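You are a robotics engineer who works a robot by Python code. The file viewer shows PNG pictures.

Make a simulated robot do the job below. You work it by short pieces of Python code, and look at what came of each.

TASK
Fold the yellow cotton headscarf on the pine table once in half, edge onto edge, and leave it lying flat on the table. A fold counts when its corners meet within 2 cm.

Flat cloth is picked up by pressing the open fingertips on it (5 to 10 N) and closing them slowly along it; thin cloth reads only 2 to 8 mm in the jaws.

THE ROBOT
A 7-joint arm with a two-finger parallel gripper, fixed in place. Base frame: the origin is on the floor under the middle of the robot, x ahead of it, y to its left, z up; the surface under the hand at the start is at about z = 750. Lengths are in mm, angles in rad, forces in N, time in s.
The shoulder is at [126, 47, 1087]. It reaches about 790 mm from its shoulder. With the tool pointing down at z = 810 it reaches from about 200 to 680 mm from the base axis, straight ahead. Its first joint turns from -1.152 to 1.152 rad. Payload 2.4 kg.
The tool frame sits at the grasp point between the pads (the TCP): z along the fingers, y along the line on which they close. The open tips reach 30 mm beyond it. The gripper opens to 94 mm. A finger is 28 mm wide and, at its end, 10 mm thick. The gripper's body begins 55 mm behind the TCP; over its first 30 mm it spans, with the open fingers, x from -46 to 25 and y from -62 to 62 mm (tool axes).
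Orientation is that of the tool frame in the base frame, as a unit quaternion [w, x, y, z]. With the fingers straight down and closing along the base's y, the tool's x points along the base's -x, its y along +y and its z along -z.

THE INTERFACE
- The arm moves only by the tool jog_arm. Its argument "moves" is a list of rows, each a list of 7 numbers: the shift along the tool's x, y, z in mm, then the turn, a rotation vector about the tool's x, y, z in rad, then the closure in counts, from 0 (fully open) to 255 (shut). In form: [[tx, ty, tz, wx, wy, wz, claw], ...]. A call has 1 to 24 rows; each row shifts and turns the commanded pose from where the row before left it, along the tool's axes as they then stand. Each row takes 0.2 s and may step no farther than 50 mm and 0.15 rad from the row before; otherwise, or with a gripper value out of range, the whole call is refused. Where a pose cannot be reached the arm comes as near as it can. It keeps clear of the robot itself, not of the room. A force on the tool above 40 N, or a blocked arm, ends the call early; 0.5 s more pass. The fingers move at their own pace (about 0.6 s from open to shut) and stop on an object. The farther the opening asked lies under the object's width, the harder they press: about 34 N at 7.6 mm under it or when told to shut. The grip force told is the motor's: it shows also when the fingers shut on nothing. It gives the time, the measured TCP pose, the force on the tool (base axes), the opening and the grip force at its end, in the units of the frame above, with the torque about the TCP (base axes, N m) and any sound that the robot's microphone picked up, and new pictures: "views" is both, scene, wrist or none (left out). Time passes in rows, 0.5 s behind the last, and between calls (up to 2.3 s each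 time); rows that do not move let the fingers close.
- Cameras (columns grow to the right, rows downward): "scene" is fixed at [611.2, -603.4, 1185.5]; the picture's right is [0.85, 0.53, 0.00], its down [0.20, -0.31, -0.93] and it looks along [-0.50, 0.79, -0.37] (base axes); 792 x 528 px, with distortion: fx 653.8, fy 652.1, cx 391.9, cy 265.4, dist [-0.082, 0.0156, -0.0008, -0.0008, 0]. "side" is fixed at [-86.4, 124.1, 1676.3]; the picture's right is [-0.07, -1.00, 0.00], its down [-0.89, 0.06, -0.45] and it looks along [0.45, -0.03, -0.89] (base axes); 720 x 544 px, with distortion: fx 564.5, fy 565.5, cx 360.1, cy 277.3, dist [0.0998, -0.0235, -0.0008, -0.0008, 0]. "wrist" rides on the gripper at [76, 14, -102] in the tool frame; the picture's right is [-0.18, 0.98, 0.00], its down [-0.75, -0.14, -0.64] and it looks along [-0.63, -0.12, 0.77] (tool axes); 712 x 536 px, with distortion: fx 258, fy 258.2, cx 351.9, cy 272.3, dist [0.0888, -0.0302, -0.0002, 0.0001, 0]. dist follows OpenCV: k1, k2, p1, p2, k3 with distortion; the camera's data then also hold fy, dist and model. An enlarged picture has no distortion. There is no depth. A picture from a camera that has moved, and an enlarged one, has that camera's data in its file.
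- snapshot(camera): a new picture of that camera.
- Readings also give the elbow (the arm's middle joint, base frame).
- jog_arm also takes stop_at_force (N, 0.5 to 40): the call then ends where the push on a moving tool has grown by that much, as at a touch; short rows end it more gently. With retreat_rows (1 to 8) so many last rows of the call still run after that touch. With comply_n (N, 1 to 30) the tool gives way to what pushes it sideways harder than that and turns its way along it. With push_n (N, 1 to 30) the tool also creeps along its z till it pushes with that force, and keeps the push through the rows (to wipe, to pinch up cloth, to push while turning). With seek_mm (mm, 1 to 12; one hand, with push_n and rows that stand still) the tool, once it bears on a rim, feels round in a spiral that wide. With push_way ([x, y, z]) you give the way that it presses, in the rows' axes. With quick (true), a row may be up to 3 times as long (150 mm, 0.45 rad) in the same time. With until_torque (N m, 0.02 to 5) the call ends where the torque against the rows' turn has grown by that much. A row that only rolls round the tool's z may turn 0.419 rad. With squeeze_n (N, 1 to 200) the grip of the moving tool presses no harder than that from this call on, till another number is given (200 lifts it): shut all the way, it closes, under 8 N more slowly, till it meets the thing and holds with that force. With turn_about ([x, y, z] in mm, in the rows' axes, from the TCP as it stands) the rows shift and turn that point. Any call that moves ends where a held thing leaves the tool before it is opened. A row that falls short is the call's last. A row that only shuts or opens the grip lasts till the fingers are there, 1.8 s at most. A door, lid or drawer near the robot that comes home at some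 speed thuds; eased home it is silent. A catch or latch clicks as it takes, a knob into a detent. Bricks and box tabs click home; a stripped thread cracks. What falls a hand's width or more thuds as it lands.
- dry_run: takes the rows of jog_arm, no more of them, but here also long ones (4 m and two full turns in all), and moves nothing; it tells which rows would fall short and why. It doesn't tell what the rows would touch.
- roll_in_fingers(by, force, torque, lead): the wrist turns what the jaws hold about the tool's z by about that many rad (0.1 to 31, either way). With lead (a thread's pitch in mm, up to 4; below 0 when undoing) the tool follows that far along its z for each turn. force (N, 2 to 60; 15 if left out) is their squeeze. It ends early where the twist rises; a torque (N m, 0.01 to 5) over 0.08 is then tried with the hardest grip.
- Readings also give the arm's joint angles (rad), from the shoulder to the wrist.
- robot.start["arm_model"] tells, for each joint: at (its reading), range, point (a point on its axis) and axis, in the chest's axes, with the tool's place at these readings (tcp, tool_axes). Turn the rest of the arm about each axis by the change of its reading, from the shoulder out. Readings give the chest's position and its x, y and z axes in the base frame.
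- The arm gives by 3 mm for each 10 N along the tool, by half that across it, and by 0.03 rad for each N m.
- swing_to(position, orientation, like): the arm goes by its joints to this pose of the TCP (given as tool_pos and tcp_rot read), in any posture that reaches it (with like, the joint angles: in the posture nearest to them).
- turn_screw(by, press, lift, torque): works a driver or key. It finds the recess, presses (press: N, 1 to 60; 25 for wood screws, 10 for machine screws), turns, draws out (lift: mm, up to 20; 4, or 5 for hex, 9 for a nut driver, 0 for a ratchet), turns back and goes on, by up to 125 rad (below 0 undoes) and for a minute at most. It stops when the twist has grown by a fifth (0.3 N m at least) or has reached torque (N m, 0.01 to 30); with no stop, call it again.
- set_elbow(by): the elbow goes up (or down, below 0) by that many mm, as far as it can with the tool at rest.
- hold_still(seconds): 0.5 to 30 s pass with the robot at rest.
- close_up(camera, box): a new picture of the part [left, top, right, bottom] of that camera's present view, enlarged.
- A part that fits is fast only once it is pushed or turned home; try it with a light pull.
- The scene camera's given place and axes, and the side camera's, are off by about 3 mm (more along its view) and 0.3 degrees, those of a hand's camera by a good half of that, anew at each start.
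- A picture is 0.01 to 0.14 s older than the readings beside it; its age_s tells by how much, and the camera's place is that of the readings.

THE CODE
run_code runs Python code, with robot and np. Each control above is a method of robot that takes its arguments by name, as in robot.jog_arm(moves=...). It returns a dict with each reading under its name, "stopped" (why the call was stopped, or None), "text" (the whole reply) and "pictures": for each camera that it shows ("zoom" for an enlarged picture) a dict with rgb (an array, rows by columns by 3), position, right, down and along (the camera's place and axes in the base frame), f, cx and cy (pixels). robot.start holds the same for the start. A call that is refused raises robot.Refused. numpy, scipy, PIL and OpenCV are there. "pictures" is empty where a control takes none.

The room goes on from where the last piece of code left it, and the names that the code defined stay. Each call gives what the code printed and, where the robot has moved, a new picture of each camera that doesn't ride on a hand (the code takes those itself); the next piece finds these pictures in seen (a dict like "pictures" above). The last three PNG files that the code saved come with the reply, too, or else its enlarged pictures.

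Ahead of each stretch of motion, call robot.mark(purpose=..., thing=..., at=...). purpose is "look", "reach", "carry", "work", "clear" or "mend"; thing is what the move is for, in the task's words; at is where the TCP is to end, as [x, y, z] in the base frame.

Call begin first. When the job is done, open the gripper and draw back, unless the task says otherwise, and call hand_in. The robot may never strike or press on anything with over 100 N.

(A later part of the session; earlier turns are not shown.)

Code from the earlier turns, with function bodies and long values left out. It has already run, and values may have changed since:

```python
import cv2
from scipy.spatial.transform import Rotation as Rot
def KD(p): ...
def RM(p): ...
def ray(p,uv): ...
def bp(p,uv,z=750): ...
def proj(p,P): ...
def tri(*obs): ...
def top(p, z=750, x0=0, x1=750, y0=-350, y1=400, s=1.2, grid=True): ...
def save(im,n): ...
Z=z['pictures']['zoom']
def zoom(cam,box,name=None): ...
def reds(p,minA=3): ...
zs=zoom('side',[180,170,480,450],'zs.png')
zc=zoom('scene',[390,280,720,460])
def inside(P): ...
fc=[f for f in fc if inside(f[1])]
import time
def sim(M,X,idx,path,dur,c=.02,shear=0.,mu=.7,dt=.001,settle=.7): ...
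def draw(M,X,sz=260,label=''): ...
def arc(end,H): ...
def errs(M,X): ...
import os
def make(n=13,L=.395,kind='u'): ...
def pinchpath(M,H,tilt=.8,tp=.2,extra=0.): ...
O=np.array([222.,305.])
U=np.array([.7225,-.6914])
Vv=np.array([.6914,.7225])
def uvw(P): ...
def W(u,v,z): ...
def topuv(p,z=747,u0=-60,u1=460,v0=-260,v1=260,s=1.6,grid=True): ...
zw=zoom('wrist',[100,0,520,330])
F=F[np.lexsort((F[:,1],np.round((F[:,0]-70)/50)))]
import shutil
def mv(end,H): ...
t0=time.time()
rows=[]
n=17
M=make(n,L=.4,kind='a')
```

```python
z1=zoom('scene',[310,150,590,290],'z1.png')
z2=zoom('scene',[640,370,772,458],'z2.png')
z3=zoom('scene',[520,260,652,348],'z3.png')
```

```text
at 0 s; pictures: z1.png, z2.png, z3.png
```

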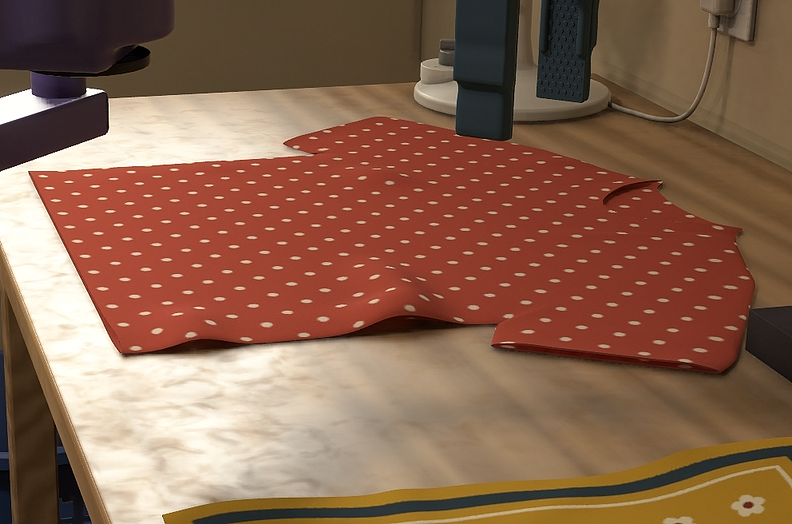

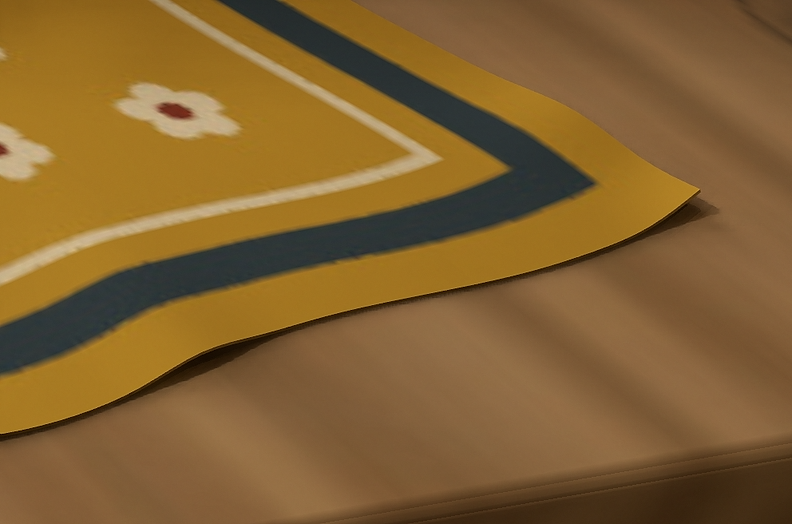

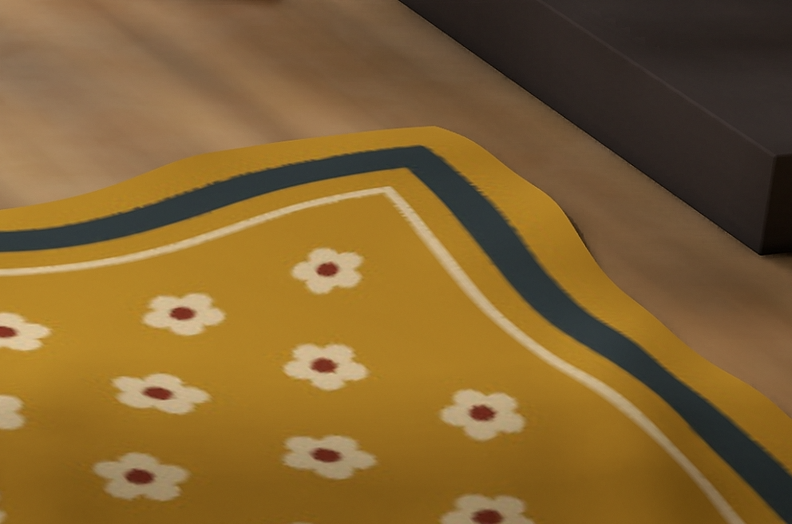

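```python
def Rq(q): return Rot.from_quat([q[1],q[2],q[3],q[0]])
state=dict(r=robot.start)
def pose(): r=state['r'];return np.array(r['tool_pos'],float),Rq(r['tcp_rot'])
def ori(yaw_deg,lean_deg=0,lean_dir=None):
    # yaw: turn about base z from the start orientation; lean: hand body leans toward lean_dir (xy)
    R=Rot.from_euler('z',yaw_deg,degrees=True)*Rq([0,0,1,0])
    if lean_deg:
        d=np.array([lean_dir[0],lean_dir[1],0.]);d/=np.linalg.norm(d)
        R=Rot.from_rotvec(np.cross([0,0,1],d)*np.radians(lean_deg))*R
    return R
def rows_from(poses,start=None):
    p,R=start or pose();out=[]
    for q,S,c in poses:
        out.append([*map(float,R.inv().apply(np.asarray(q)-p)),*map(float,(R.inv()*S).as_rotvec()),int(round(c))]);p,R=np.asarray(q,float),S
    return out
def claw(w): return 255*(1-w/94.)
def test(p,R):
    r=robot.dry_run(moves=rows_from([(p,R,0)]));return r['text']
for yaw in(-90,90,0,45):
    print('A',yaw,test([112,157,777],ori(yaw)))
print('B',test([355,435,777],ori(0)))
for l in(0,15,30): print('C',l,test(np.array([625,185,790]),ori(90,l,(1,0))))
print('D',test([372,-116,785],ori(0,40,(0,-1))))
```

```text
A -90 every row is in reach
A 90 every row is in reach
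A 0 every row is in reach
A 45 every row is in reach
B every row is in reach
C 0 every row is in reach
C 15 would fall short: row 1 (row 1: the arm can't take that pose from this posture; short by 22.0 mm and 0.07 rad; no clear posture reaches the last pose from here; it does with the tool turned by [0.0, -0.262, 0.0] rad about the base axes)
C 30 would fall short: row 1 (row 1: the arm can't take that pose from this posture; short by 66.0 mm and 0.244 rad; no clear posture reaches the last pose from here; it does with the tool turned by [0.0, -0.524, 0.0] rad about the base axes)
D every row is in reach
at 0 s; pictures: scene, side
```

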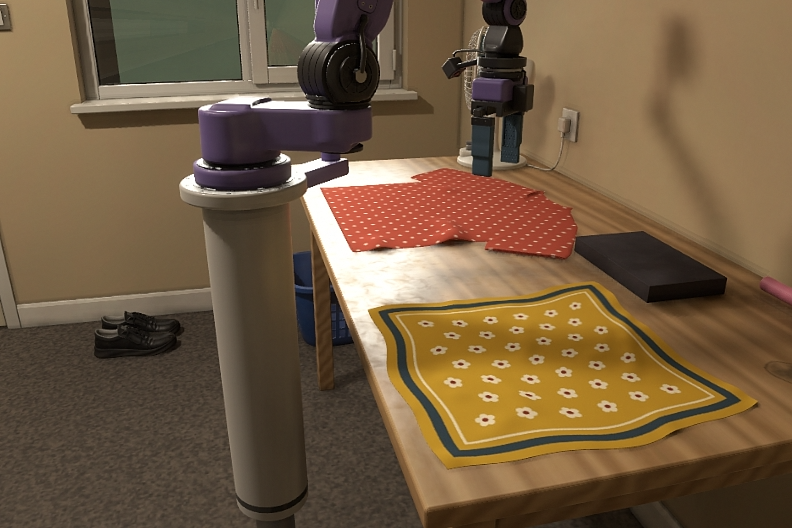

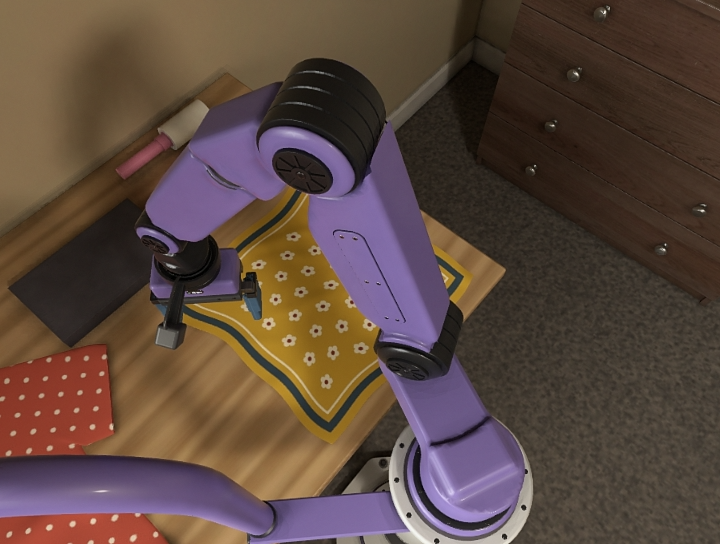

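```python
from scipy.spatial import cKDTree
def cr(a,b): return np.stack([a[:,1]*b[:,2]-a[:,2]*b[:,1],a[:,2]*b[:,0]-a[:,0]*b[:,2],a[:,0]*b[:,1]-a[:,1]*b[:,0]],1)
def dot(a,b): return np.einsum('ij,ij->i',a,b)
def make2(n=19,L=.4):
    M=make(n,L,'a');h=L/(n-1)
    D2=np.diff(np.eye(n),2,axis=0);D1=np.diff(np.eye(n),1,axis=0);I=np.eye(n)
    M['Q2']=(np.kron(D2.T@D2,I)+np.kron(I,D2.T@D2))/h**4
    M['Qt']=np.kron(D1.T@D1,D1.T@D1)/h**4
    return M
def sim2(M,X,idx,path,dur,c=.015,G=.05,mu=.5,mcc=.5,dt=.001,settle=.4,th=.002,snaps=None):
    # G: shear modulus as a length (m) of the cloth's own weight
    n=M['n'];h=M['L']/(n-1);X=X.copy();V=np.zeros_like(X);T=M['T'];N2=n*n
    Ai=np.linalg.inv(np.eye(N2)+dt*dt*c**3*9.81*(M['Q2']+.5*M['Qt']))
    C0=M['X0'][T].mean(1);P0=X[idx].copy();N=int(dur/dt);out=[]
    for s in range(N+int(settle/dt)):
        w=np.ones(N2);V*=1-4*dt;V[:,2]-=9.81*dt
        g=X.reshape(n,n,3);a=(g[1:,1:]-g[:-1,1:]+g[1:,:-1]-g[:-1,:-1])/(2*h);b=(g[1:,1:]+g[:-1,1:]-g[1:,:-1]-g[:-1,:-1])/(2*h)
        ga=(a*b).sum(2)[...,None];k=G*9.81*ga*(1+(ga/.4)**2)/(2*h)*dt;fa=k*b;fb=k*a
        v=V.reshape(n,n,3);v[1:,1:]-=fa+fb;v[:-1,:-1]+=fa+fb;v[1:,:-1]-=fa-fb;v[:-1,1:]+=fa-fb
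        Y=Ai@(X+V*dt)
        if s<N: w[idx]=0;Y[idx]=path((s+1)/N,P0)
        y=Y.reshape(n,n,3);ww=w.reshape(n,n,1)
        for yy,w2 in((y,ww),(y.transpose(1,0,2),ww.transpose(1,0,2))):
            for o in(0,1):
                A,B=yy[o:-1:2],yy[o+1::2];wa,wb=w2[o:-1:2],w2[o+1::2]
                d=A-B;l=np.sqrt((d*d).sum(2))[...,None];k=(l-h)/l/(wa+wb+1e-9)*d;A-=k*wa;B+=k*wb
        if s%8==0:
            pr=cKDTree(X).sparse_distance_matrix(cKDTree(X[T].mean(1)),.85*h+.004,output_type='ndarray')
            vi,ti=pr['i'],pr['j'];ok=np.linalg.norm(M['X0'][vi]-C0[ti],axis=1)>1.1*h;vi,ti=vi[ok],T[ti[ok]]
        if len(vi):
            p0=X[ti[:,0]];e1=X[ti[:,1]]-p0;e2=X[ti[:,2]]-p0;q=X[vi]-p0;nn=cr(e1,e2);a2=dot(nn,nn)+1e-20
            b1=dot(cr(q,e2),nn)/a2;b2=dot(cr(e1,q),nn)/a2;b0=1-b1-b2;nn/=np.sqrt(a2)[:,None];d0=dot(q,nn)
            m=(np.minimum(np.minimum(b0,b1),b2)>-.08)&(abs(d0)<2*th)
            if m.any():
                v_,t_=vi[m],ti[m];bb=np.stack([b0[m],b1[m],b2[m]],1);nn=nn[m]*np.sign(d0[m])[:,None];dY=Y-X
                rel=dY[v_]-(dY[t_]*bb[...,None]).sum(1);rn=dot(rel,nn)
                pen=np.maximum(np.minimum(th-abs(d0[m]),5e-5)-rn,0);tn=rel-rn[:,None]*nn
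                cor=nn*pen[:,None]-tn*np.minimum(1,mcc*pen/(np.sqrt(dot(tn,tn))+1e-12))[:,None]
                cor/=(w[v_]+(w[t_]*bb*bb).sum(1)+1e-9)[:,None]
                ii=np.concatenate([v_,t_.ravel()]);cc=np.concatenate([cor,(-bb[...,None]*cor[:,None]).reshape(-1,3)])
                act=(pen>0)*1.;cnt=np.maximum(1,.7*np.bincount(ii,np.concatenate([act,(abs(bb)*act[:,None]).ravel()]),N2))
                for k in range(3): Y[:,k]+=np.bincount(ii,cc[:,k],N2)/cnt*w
        pen=np.maximum(-Y[:,2],0);Y[:,2]+=pen
        t=Y[:,:2]-X[:,:2];tl=np.sqrt((t*t).sum(1))+1e-12
        Y[:,:2]-=t*np.minimum(1,mu*pen/tl)[:,None]
        V=(Y-X)/dt;X=Y
    return X
def draw2(M,X,sz=260,label=''):
    im=np.full((sz,sz,3),235,np.uint8);zb=np.full((sz,sz),-1.);T=M['T'];n=M['n']
    P=np.stack([(X[:,0]+.06)/.52*sz,sz-(X[:,1]+.06)/.52*sz],1);L=M['L']
    for t in T:
        p=P[t];lo=np.clip(np.floor(p.min(0)).astype(int),0,sz-1);hi=np.clip(np.ceil(p.max(0)).astype(int),0,sz-1)
        A=np.vstack([p.T,np.ones(3)])
        if abs(np.linalg.det(A))<1e-3: continue
        xx,yy=np.meshgrid(np.arange(lo[0],hi[0]+1),np.arange(lo[1],hi[1]+1));xx=xx.ravel();yy=yy.ravel()
        b=np.linalg.solve(A,np.stack([xx,yy,np.ones_like(xx)]));z_=X[t,2]@b;m=(b.min(0)>=-1e-6)&(z_>zb[yy,xx])
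        nr=np.cross(X[t[1]]-X[t[0]],X[t[2]]-X[t[0]]);nr/=np.linalg.norm(nr);s=.45+.55*abs(nr[2])
        uv=M['X0'][t,:2].T@b[:,m];e=np.minimum(uv,L-uv).min(0)
        col=np.tile(np.array([230,190,40] if nr[2]>0 else [120,170,240])*s,(m.sum(),1));col[(e>.012)&(e<.027)]*=.35
        im[yy[m],xx[m]]=col;zb[yy[m],xx[m]]=z_[m]
    for i,cc in((0,(255,0,0)),(n-1,(0,160,0))): cv2.circle(im,tuple(map(int,P[i])),3,cc,-1)
    cv2.putText(im,label,(3,14),0,.4,(0,0,0),1);return im
t0=time.time();n=19;M=make2(n);rows=[]
for c,G in((.012,.05),(.02,.2)):
    r=[];kw=dict(c=c,G=G)
    for H in(.05,.15):
        X=sim2(M,M['X0'],[0],mv([.41,-.01,.008],H),2.2,**kw);r.append(draw2(M,X,label=f'A c{c} G{G} H{H} {errs(M,X)}'))
        X=sim2(M,X,[n-1],mv([.4,.4,.008],H),2.,**kw);r.append(draw2(M,X,label=f'+D {errs(M,X)}'))
    X=sim2(M,M['X0'],[n//2],mv([.4,.2,.008],.1),2.2,**kw);r.append(draw2(M,X,label=f'mid {errs(M,X)}'))
    rows.append(np.hstack(r))
save(np.vstack(rows),'sim.png');print(time.time()-t0)
```

```text
44.04369568824768
at 0 s; pictures: sim.png
```

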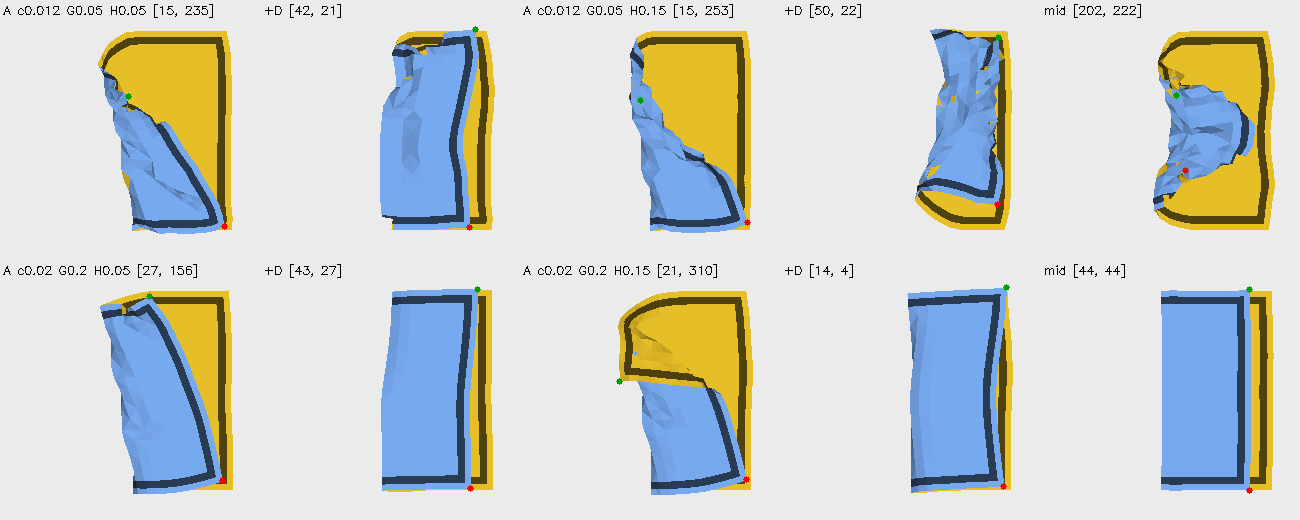

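```python
def hold(p,f=.85): return lambda t,P0:p(min(t/f,1),P0)
t0=time.time();rows=[]
for c,G in((.01,.2),(.015,.05),(.015,.2),(.02,.05),(.02,.6)):
    r=[];kw=dict(c=c,G=G,settle=0,dt=.0007)
    for H in(.03,.1,.17):
        X=sim2(M,M['X0'],[n//2],hold(mv([.4,.2,.008],H)),2.6,**kw);r.append(draw2(M,X,label=f'mid c{c} G{G} H{H} {errs(M,X)}'))
    for H in(.1,.17):
        X=sim2(M,M['X0'],[0],hold(mv([.4,0,.008],H)),2.6,**kw);r.append(draw2(M,X,label=f'A H{H} {errs(M,X)}'))
    rows.append(np.hstack(r))
save(np.vstack(rows),'sim.png');print(time.time()-t0)
```

```text
184.82546138763428
at 0 s; pictures: sim.png
```

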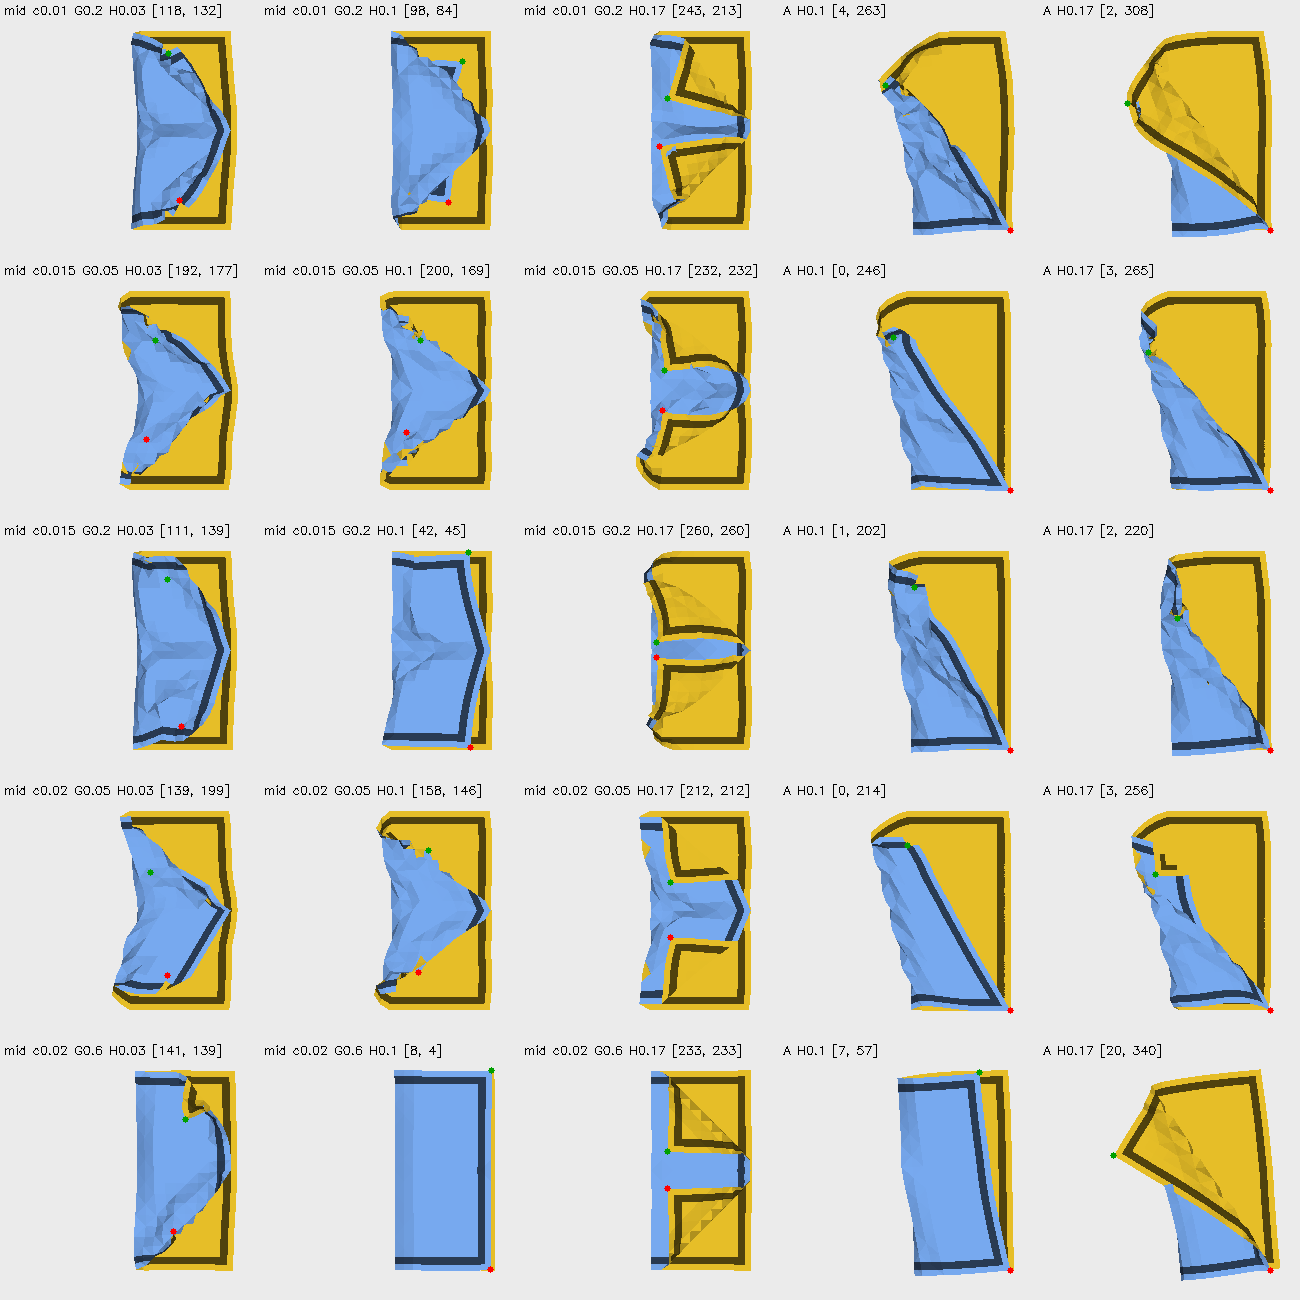

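```python
THING='yellow cotton headscarf'
def ease(t,a=.25):
    t=np.clip(t,0,1);v=1/(1-a)
    return v*t*t/(2*a) if t<a else (1-v*(1-t)**2/(2*a) if t>1-a else v*(t-a/2))
def line(p1,R1,w0,w1,N,via=None,start=None):
    p0,R0=start or pose();p1=np.array(p1,float);rv=(R0.inv()*R1).as_rotvec();out=[];lastc=claw(w0)
    for k in range(1,N+1):
        s=ease(k/N)
        p=p0+(p1-p0)*s if via is None else (1-s)**2*p0+2*s*(1-s)*np.array(via)+s*s*p1
        c=claw(w0+(w1-w0)*s)
        if abs(c-claw(w1))<10: c=claw(w1)
        if abs(c-lastc)>=10 or c==claw(w1): lastc=c
        out.append((p,R0*Rot.from_rotvec(rv*s),lastc))
    return out
def show(r):
    print({k:r.get(k) for k in('stopped','time','tool_pos','ft_force','wrist_torque','grip_width','grip_force','joint angles')})
def go(poses,**kw):
    r=robot.jog_arm(moves=rows_from(poses),**kw);state['r']=r;show(r);return r
def snap(c): return robot.snapshot(camera=c)['pictures'][c]
def tips(w=None):
    p,R=pose();w=state['r']['grip_width'] if w is None else w
    return [p+R.apply([x,s*w/2,30]) for s in(-1,1) for x in(-14,14)]
def annot(p,pts,col=(255,0,255)):
    im=p['rgb'].copy()
    for u,v in proj(p,pts): cv2.circle(im,(int(round(u)),int(round(v))),3,col,1)
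    return im
P=line([116,157,812],ori(90),94,40,15,via=[125,170,930])
d=robot.dry_run(moves=rows_from(P));print(d['text'])
print(np.abs(np.array(rows_from(P))).max(0))
if 'every row' in d['text']:
    robot.mark(purpose='reach',thing=THING,at=[116,157,778])
    r=go(P)
    w1=snap('wrist');save(annot(w1,tips()),'w.png')
    save(topuv(w1,748,-50,110,-260,-100,5),'t1.png')
    z1=zoom('scene',[320,240,470,340]);save(annot(z1,tips()),'z1.png')
```

```text
every row is in reach
[1.95298834e+01 1.48276861e+01 1.87709630e+01 0.00000000e+00
 0.00000000e+00 1.39626340e-01 1.46000000e+02]
{'stopped': None, 'time': 3.6, 'tool_pos': [115.5, 158.4, 812.5], 'ft_force': [-0.4, -0.6, -0.8], 'wrist_torque': [0.0, -0.02, 0.01], 'grip_width': 40.2, 'grip_force': 0.0, 'joint angles': [0.689, -2.204, 0.897, 2.346, -0.037, -0.099, -0.017]}
at 4 s; pictures: scene, side, w.png, t1.png, z1.png
```

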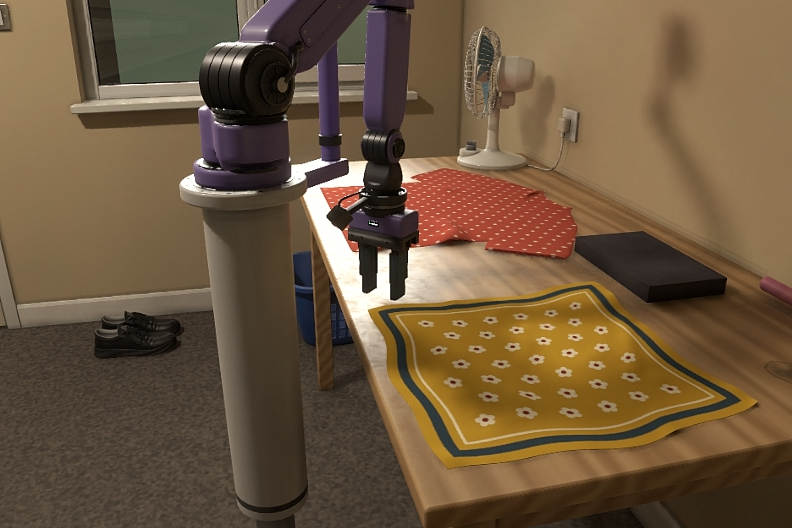

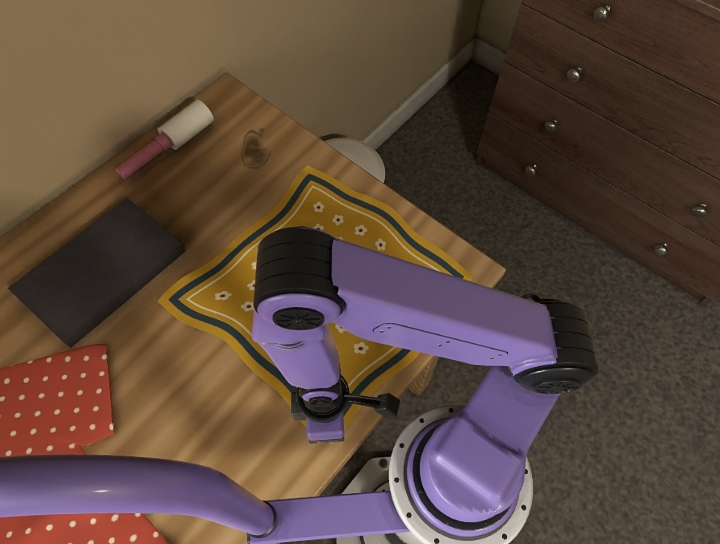

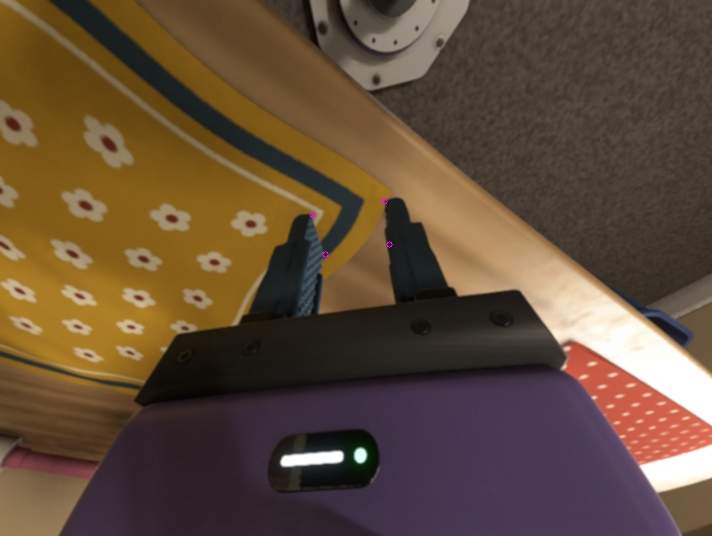

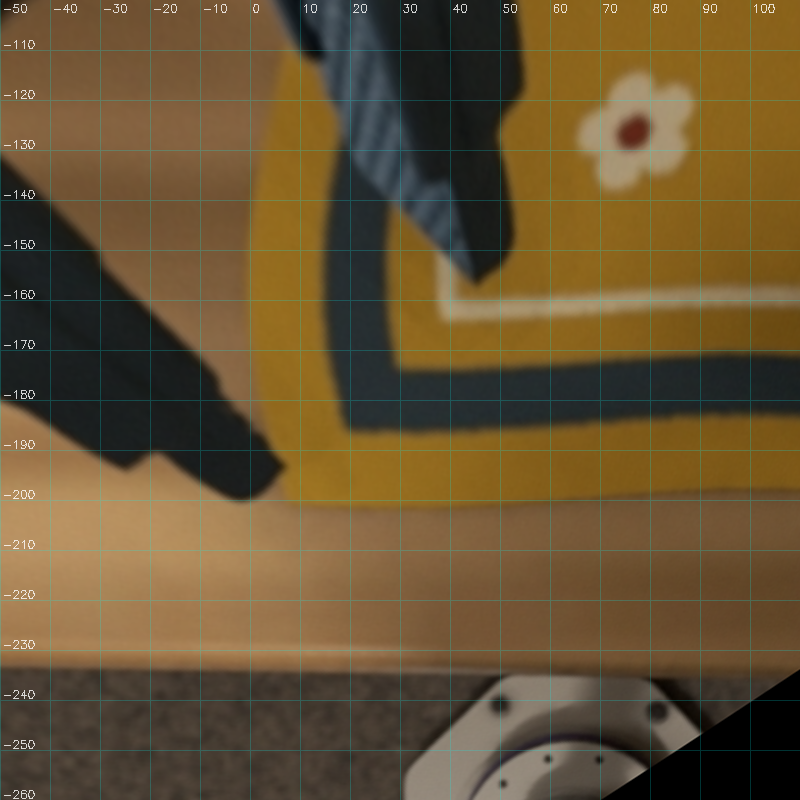

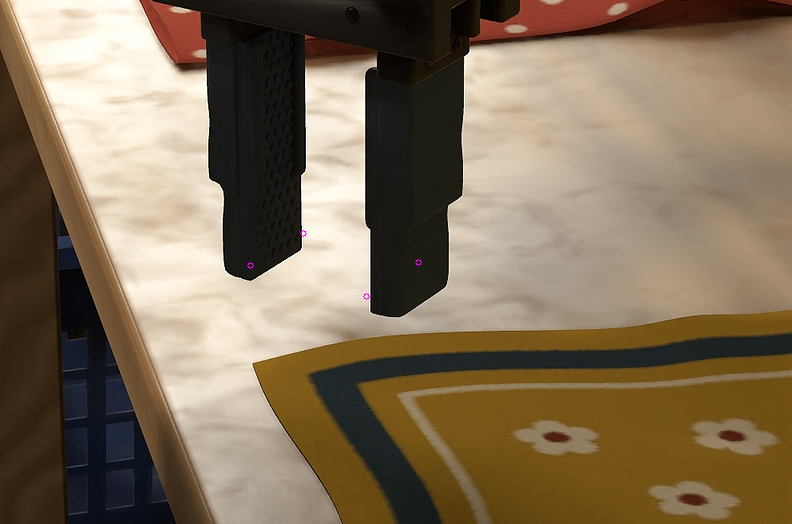

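```python
SA=dict(seen)
robot.mark(purpose='reach',thing=THING,at=[115.3,156.6,779])
r=go(line([115.3,156.6,784],ori(90),40,40,4))
c0=int(round(claw(40)))
r=robot.jog_arm(moves=[[0,0,0,0,0,0,c0]]*5,push_n=7);state['r']=r;show(r)
w1=snap('wrist');save(annot(w1,tips()),'w.png')
z1=zoom('scene',[335,265,455,345]);save(annot(z1,tips()),'z1.png')
```

```text
{'stopped': None, 'time': 4.7, 'tool_pos': [116.7, 154.9, 784.2], 'ft_force': [0.2, -0.5, 0.0], 'wrist_torque': [0.03, -0.02, -0.03], 'grip_width': 40.2, 'grip_force': 0.2, 'joint angles': [0.55, -2.114, 1.018, 2.36, 0.012, -0.241, -0.023]}
{'stopped': None, 'time': 5.9, 'tool_pos': [116.6, 155.6, 781.2], 'ft_force': [1.0, 0.2, 7.0], 'wrist_torque': [-0.02, 0.08, -0.02], 'grip_width': 40.2, 'grip_force': 0.0, 'joint angles': [0.552, -2.114, 1.033, 2.353, 0.009, -0.248, -0.021]}
at 6 s; pictures: scene, side, w.png, z1.png
```

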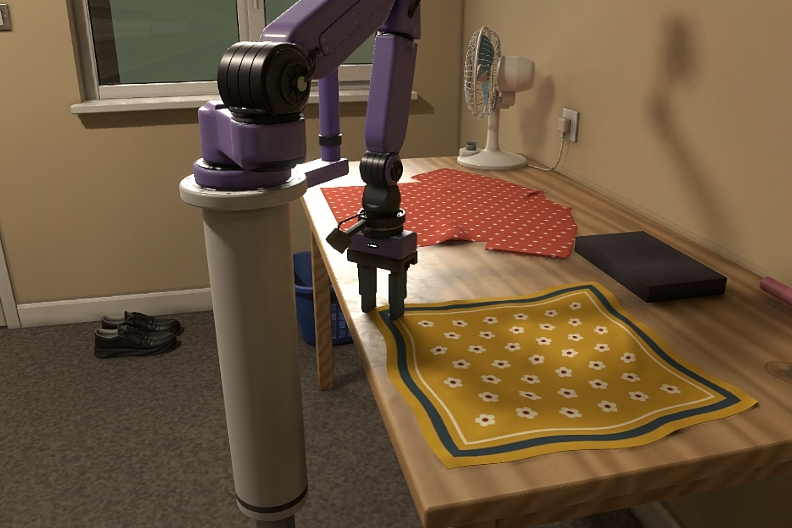

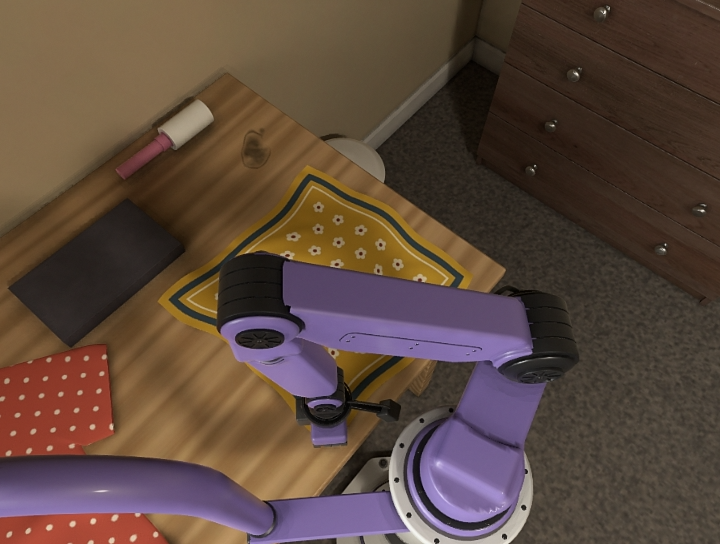

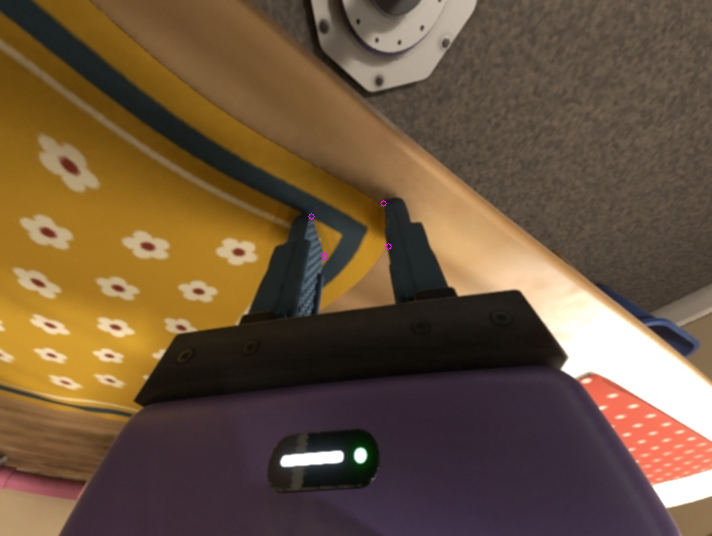

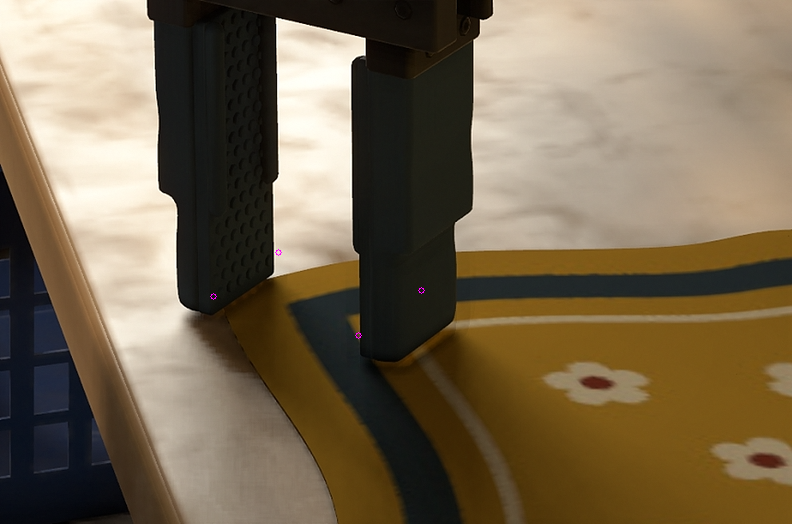

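```python
robot.mark(purpose='work',thing=THING,at=[116.6,155.6,781])
def pinch(c0,push=7,step=12):
    cs=list(range(c0+step,250,step))+[255,255]
    r=robot.jog_arm(moves=[[0,0,0,0,0,0,c] for c in cs],push_n=push);state['r']=r;show(r);return r
r=pinch(c0)
z2=zoom('wrist',[260,150,460,300],'w.png')
z1=zoom('scene',[335,265,455,345],'z1.png')
```

```text
{'stopped': None, 'time': 10.1, 'tool_pos': [116.7, 155.7, 781.2], 'ft_force': [-0.9, 0.5, 6.0], 'wrist_torque': [-0.05, 0.01, 0.01], 'grip_width': 2.1, 'grip_force': 34.7, 'joint angles': [0.548, -2.11, 1.033, 2.351, 0.009, -0.244, -0.021]}
at 10 s; pictures: scene, side, w.png, z1.png
```

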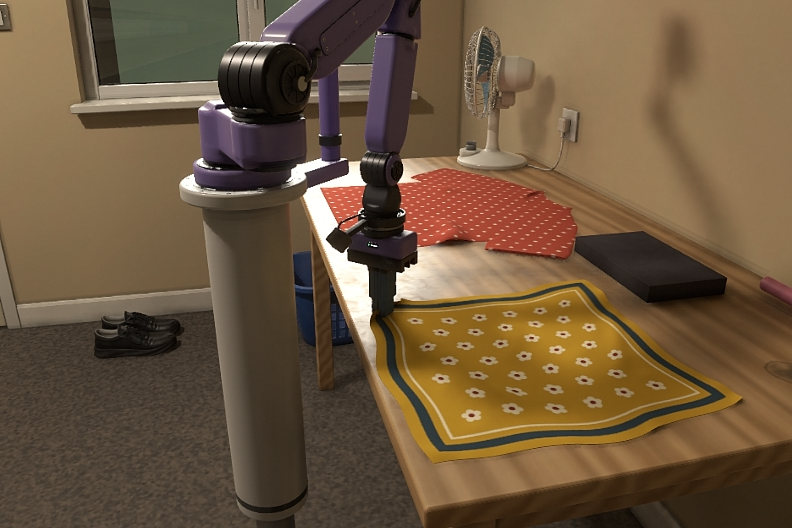

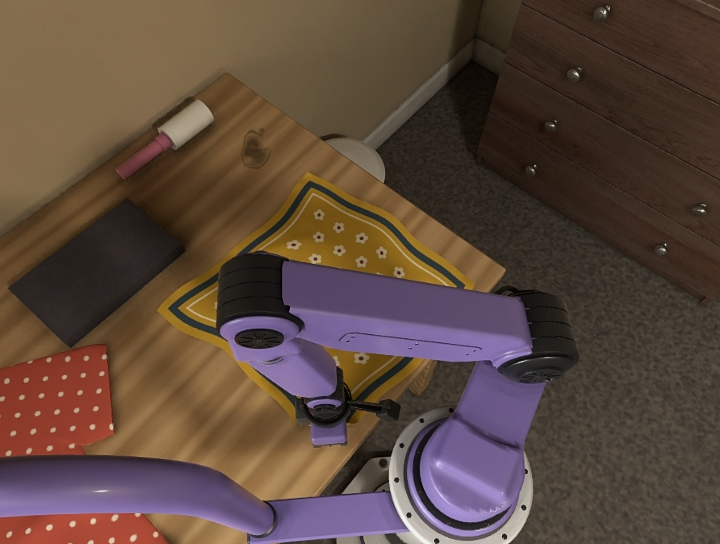

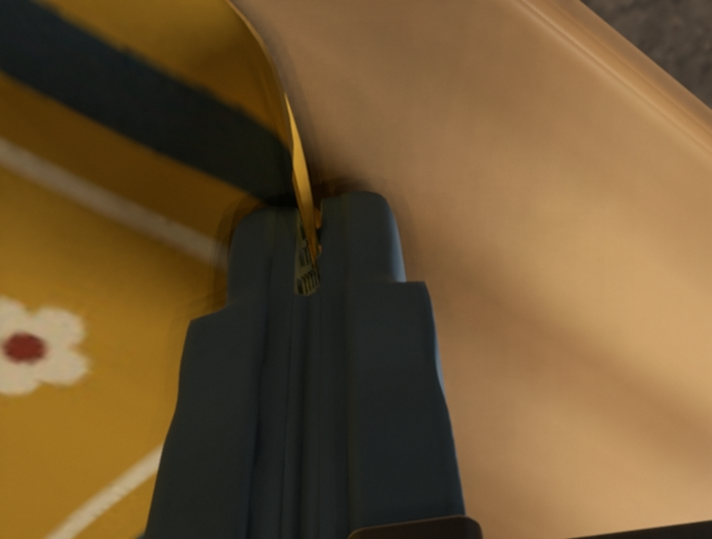

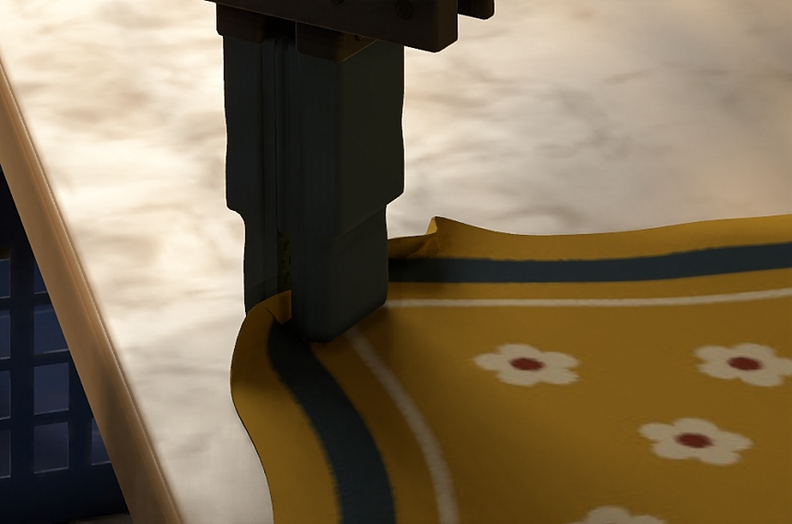

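```python
zc2=zoom('scene',[360,270,770,480]);zs2=zoom('side',[140,150,500,450])
save(topuv(zc2,747),'t1.png');save(topuv(zs2,751),'t2.png')
F0=np.array([uvw(bp(zc,uv,747)) for uv,_ in fc])
F1=np.array([uvw(bp(zc2,uv,747)) for uv in reds(zc2,8)])
for f in F0[::2]:
    j=np.argmin(np.linalg.norm(F1-(f+[-13,-13]),axis=1));print(f.round(0),(F1[j]-f).round(1))
w2=snap('wrist');save(w2['rgb'],'w.png')
```

```text
[ 78. 119.] [-12.6 -12. ]
[92. 19.] [-12.2 -12.5]
[130.  90.] [-12.7 -12.1]
[  80. -128.] [-13.3 -12.7]
[132.  -6.] [-12.4 -12.8]
[135. -54.] [-12.8 -12.7]
[174.  66.] [-13.  -12.4]
[177. -32.] [-13.  -12.7]
[171. -83.] [-12.9 -12.6]
[213.  36.] [-12.5 -12.4]
[218. -15.] [-12.8 -12.6]
[217. -66.] [-12.7 -12.5]
[257.   5.] [-12.7 -12.4]
[249. -94.] [-13.1 -11.8]
[ 244. -142.] [-12.5 -12.2]
[329. 115.] [-12.  -12.6]
[296. -62.] [-12.3 -12.4]
[332.  66.] [-12.7 -12.6]
[329. -81.] [-12.4 -12.5]
[ 330. -133.] [-12.5 -12.1]
at 10 s; pictures: t1.png, t2.png, w.png
```

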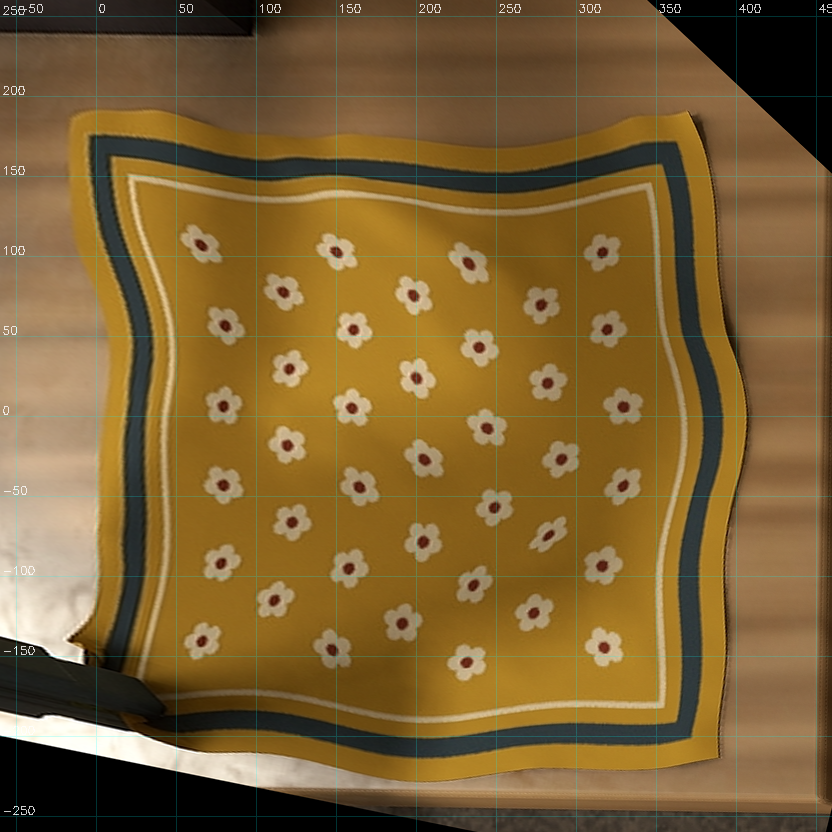

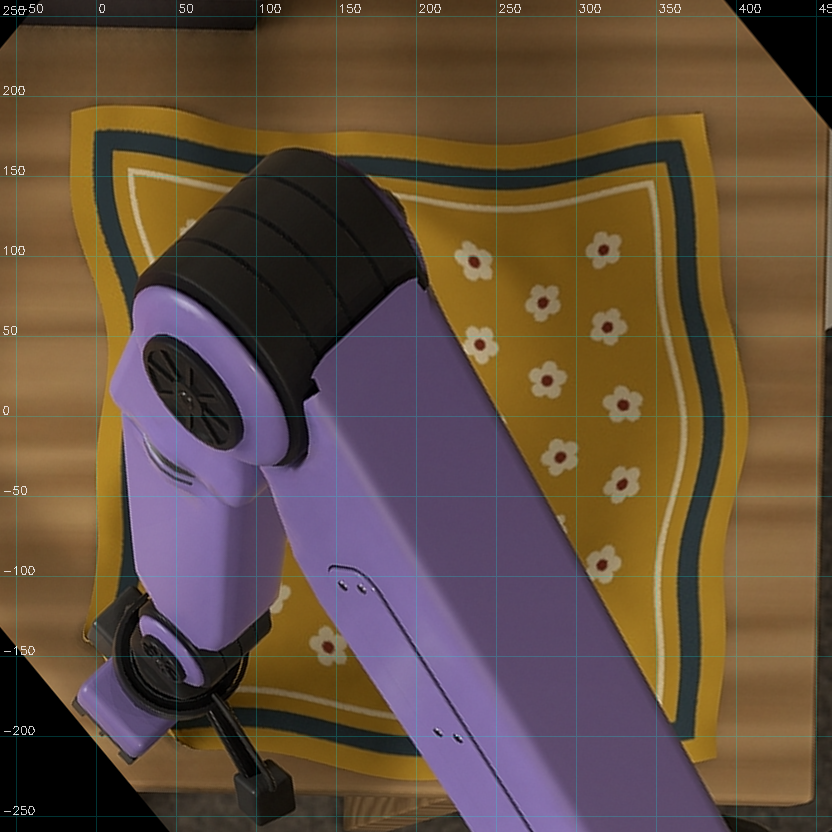

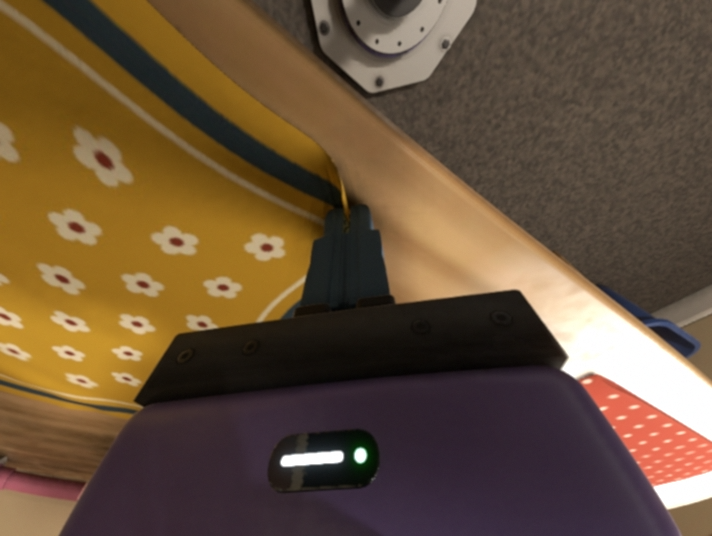

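```python
p0,R0=pose();print(uvw(p0))
uA,vA=uvw(p0)
robot.mark(purpose='work',thing=THING,at=list(map(float,W(370,-195,790))))
P=line(W(uA+85,vA+35,781+105),ori(70,8,U),0,0,7,via=W(uA+20,vA+12,781+70))
print(np.abs(np.array(rows_from(P))).max(0));print(robot.dry_run(moves=rows_from(P))['text'])
r=go(P)
zc3=zoom('scene',[340,200,770,480],'z1.png');zs3=zoom('side',[140,150,500,450],'z2.png');w3=snap('wrist');save(w3['rgb'],'w.png')
```

```text
[  27.14677 -180.67367]
[3.45284778e+00 1.91327844e+01 2.28657103e+01 2.26382117e-02
 1.42699976e-02 6.72395167e-02 2.55000000e+02]
every row is in reach
{'stopped': None, 'time': 11.9, 'tool_pos': [202.6, 122.1, 882.9], 'ft_force': [0.1, 0.9, -1.3], 'wrist_torque': [-0.03, 0.01, 0.02], 'grip_width': 2.1, 'grip_force': 33.8, 'joint angles': [0.572, -1.588, 0.585, 2.567, -1.299, -0.138, 1.089]}
at 12 s; pictures: scene, side, z1.png, z2.png, w.png
```

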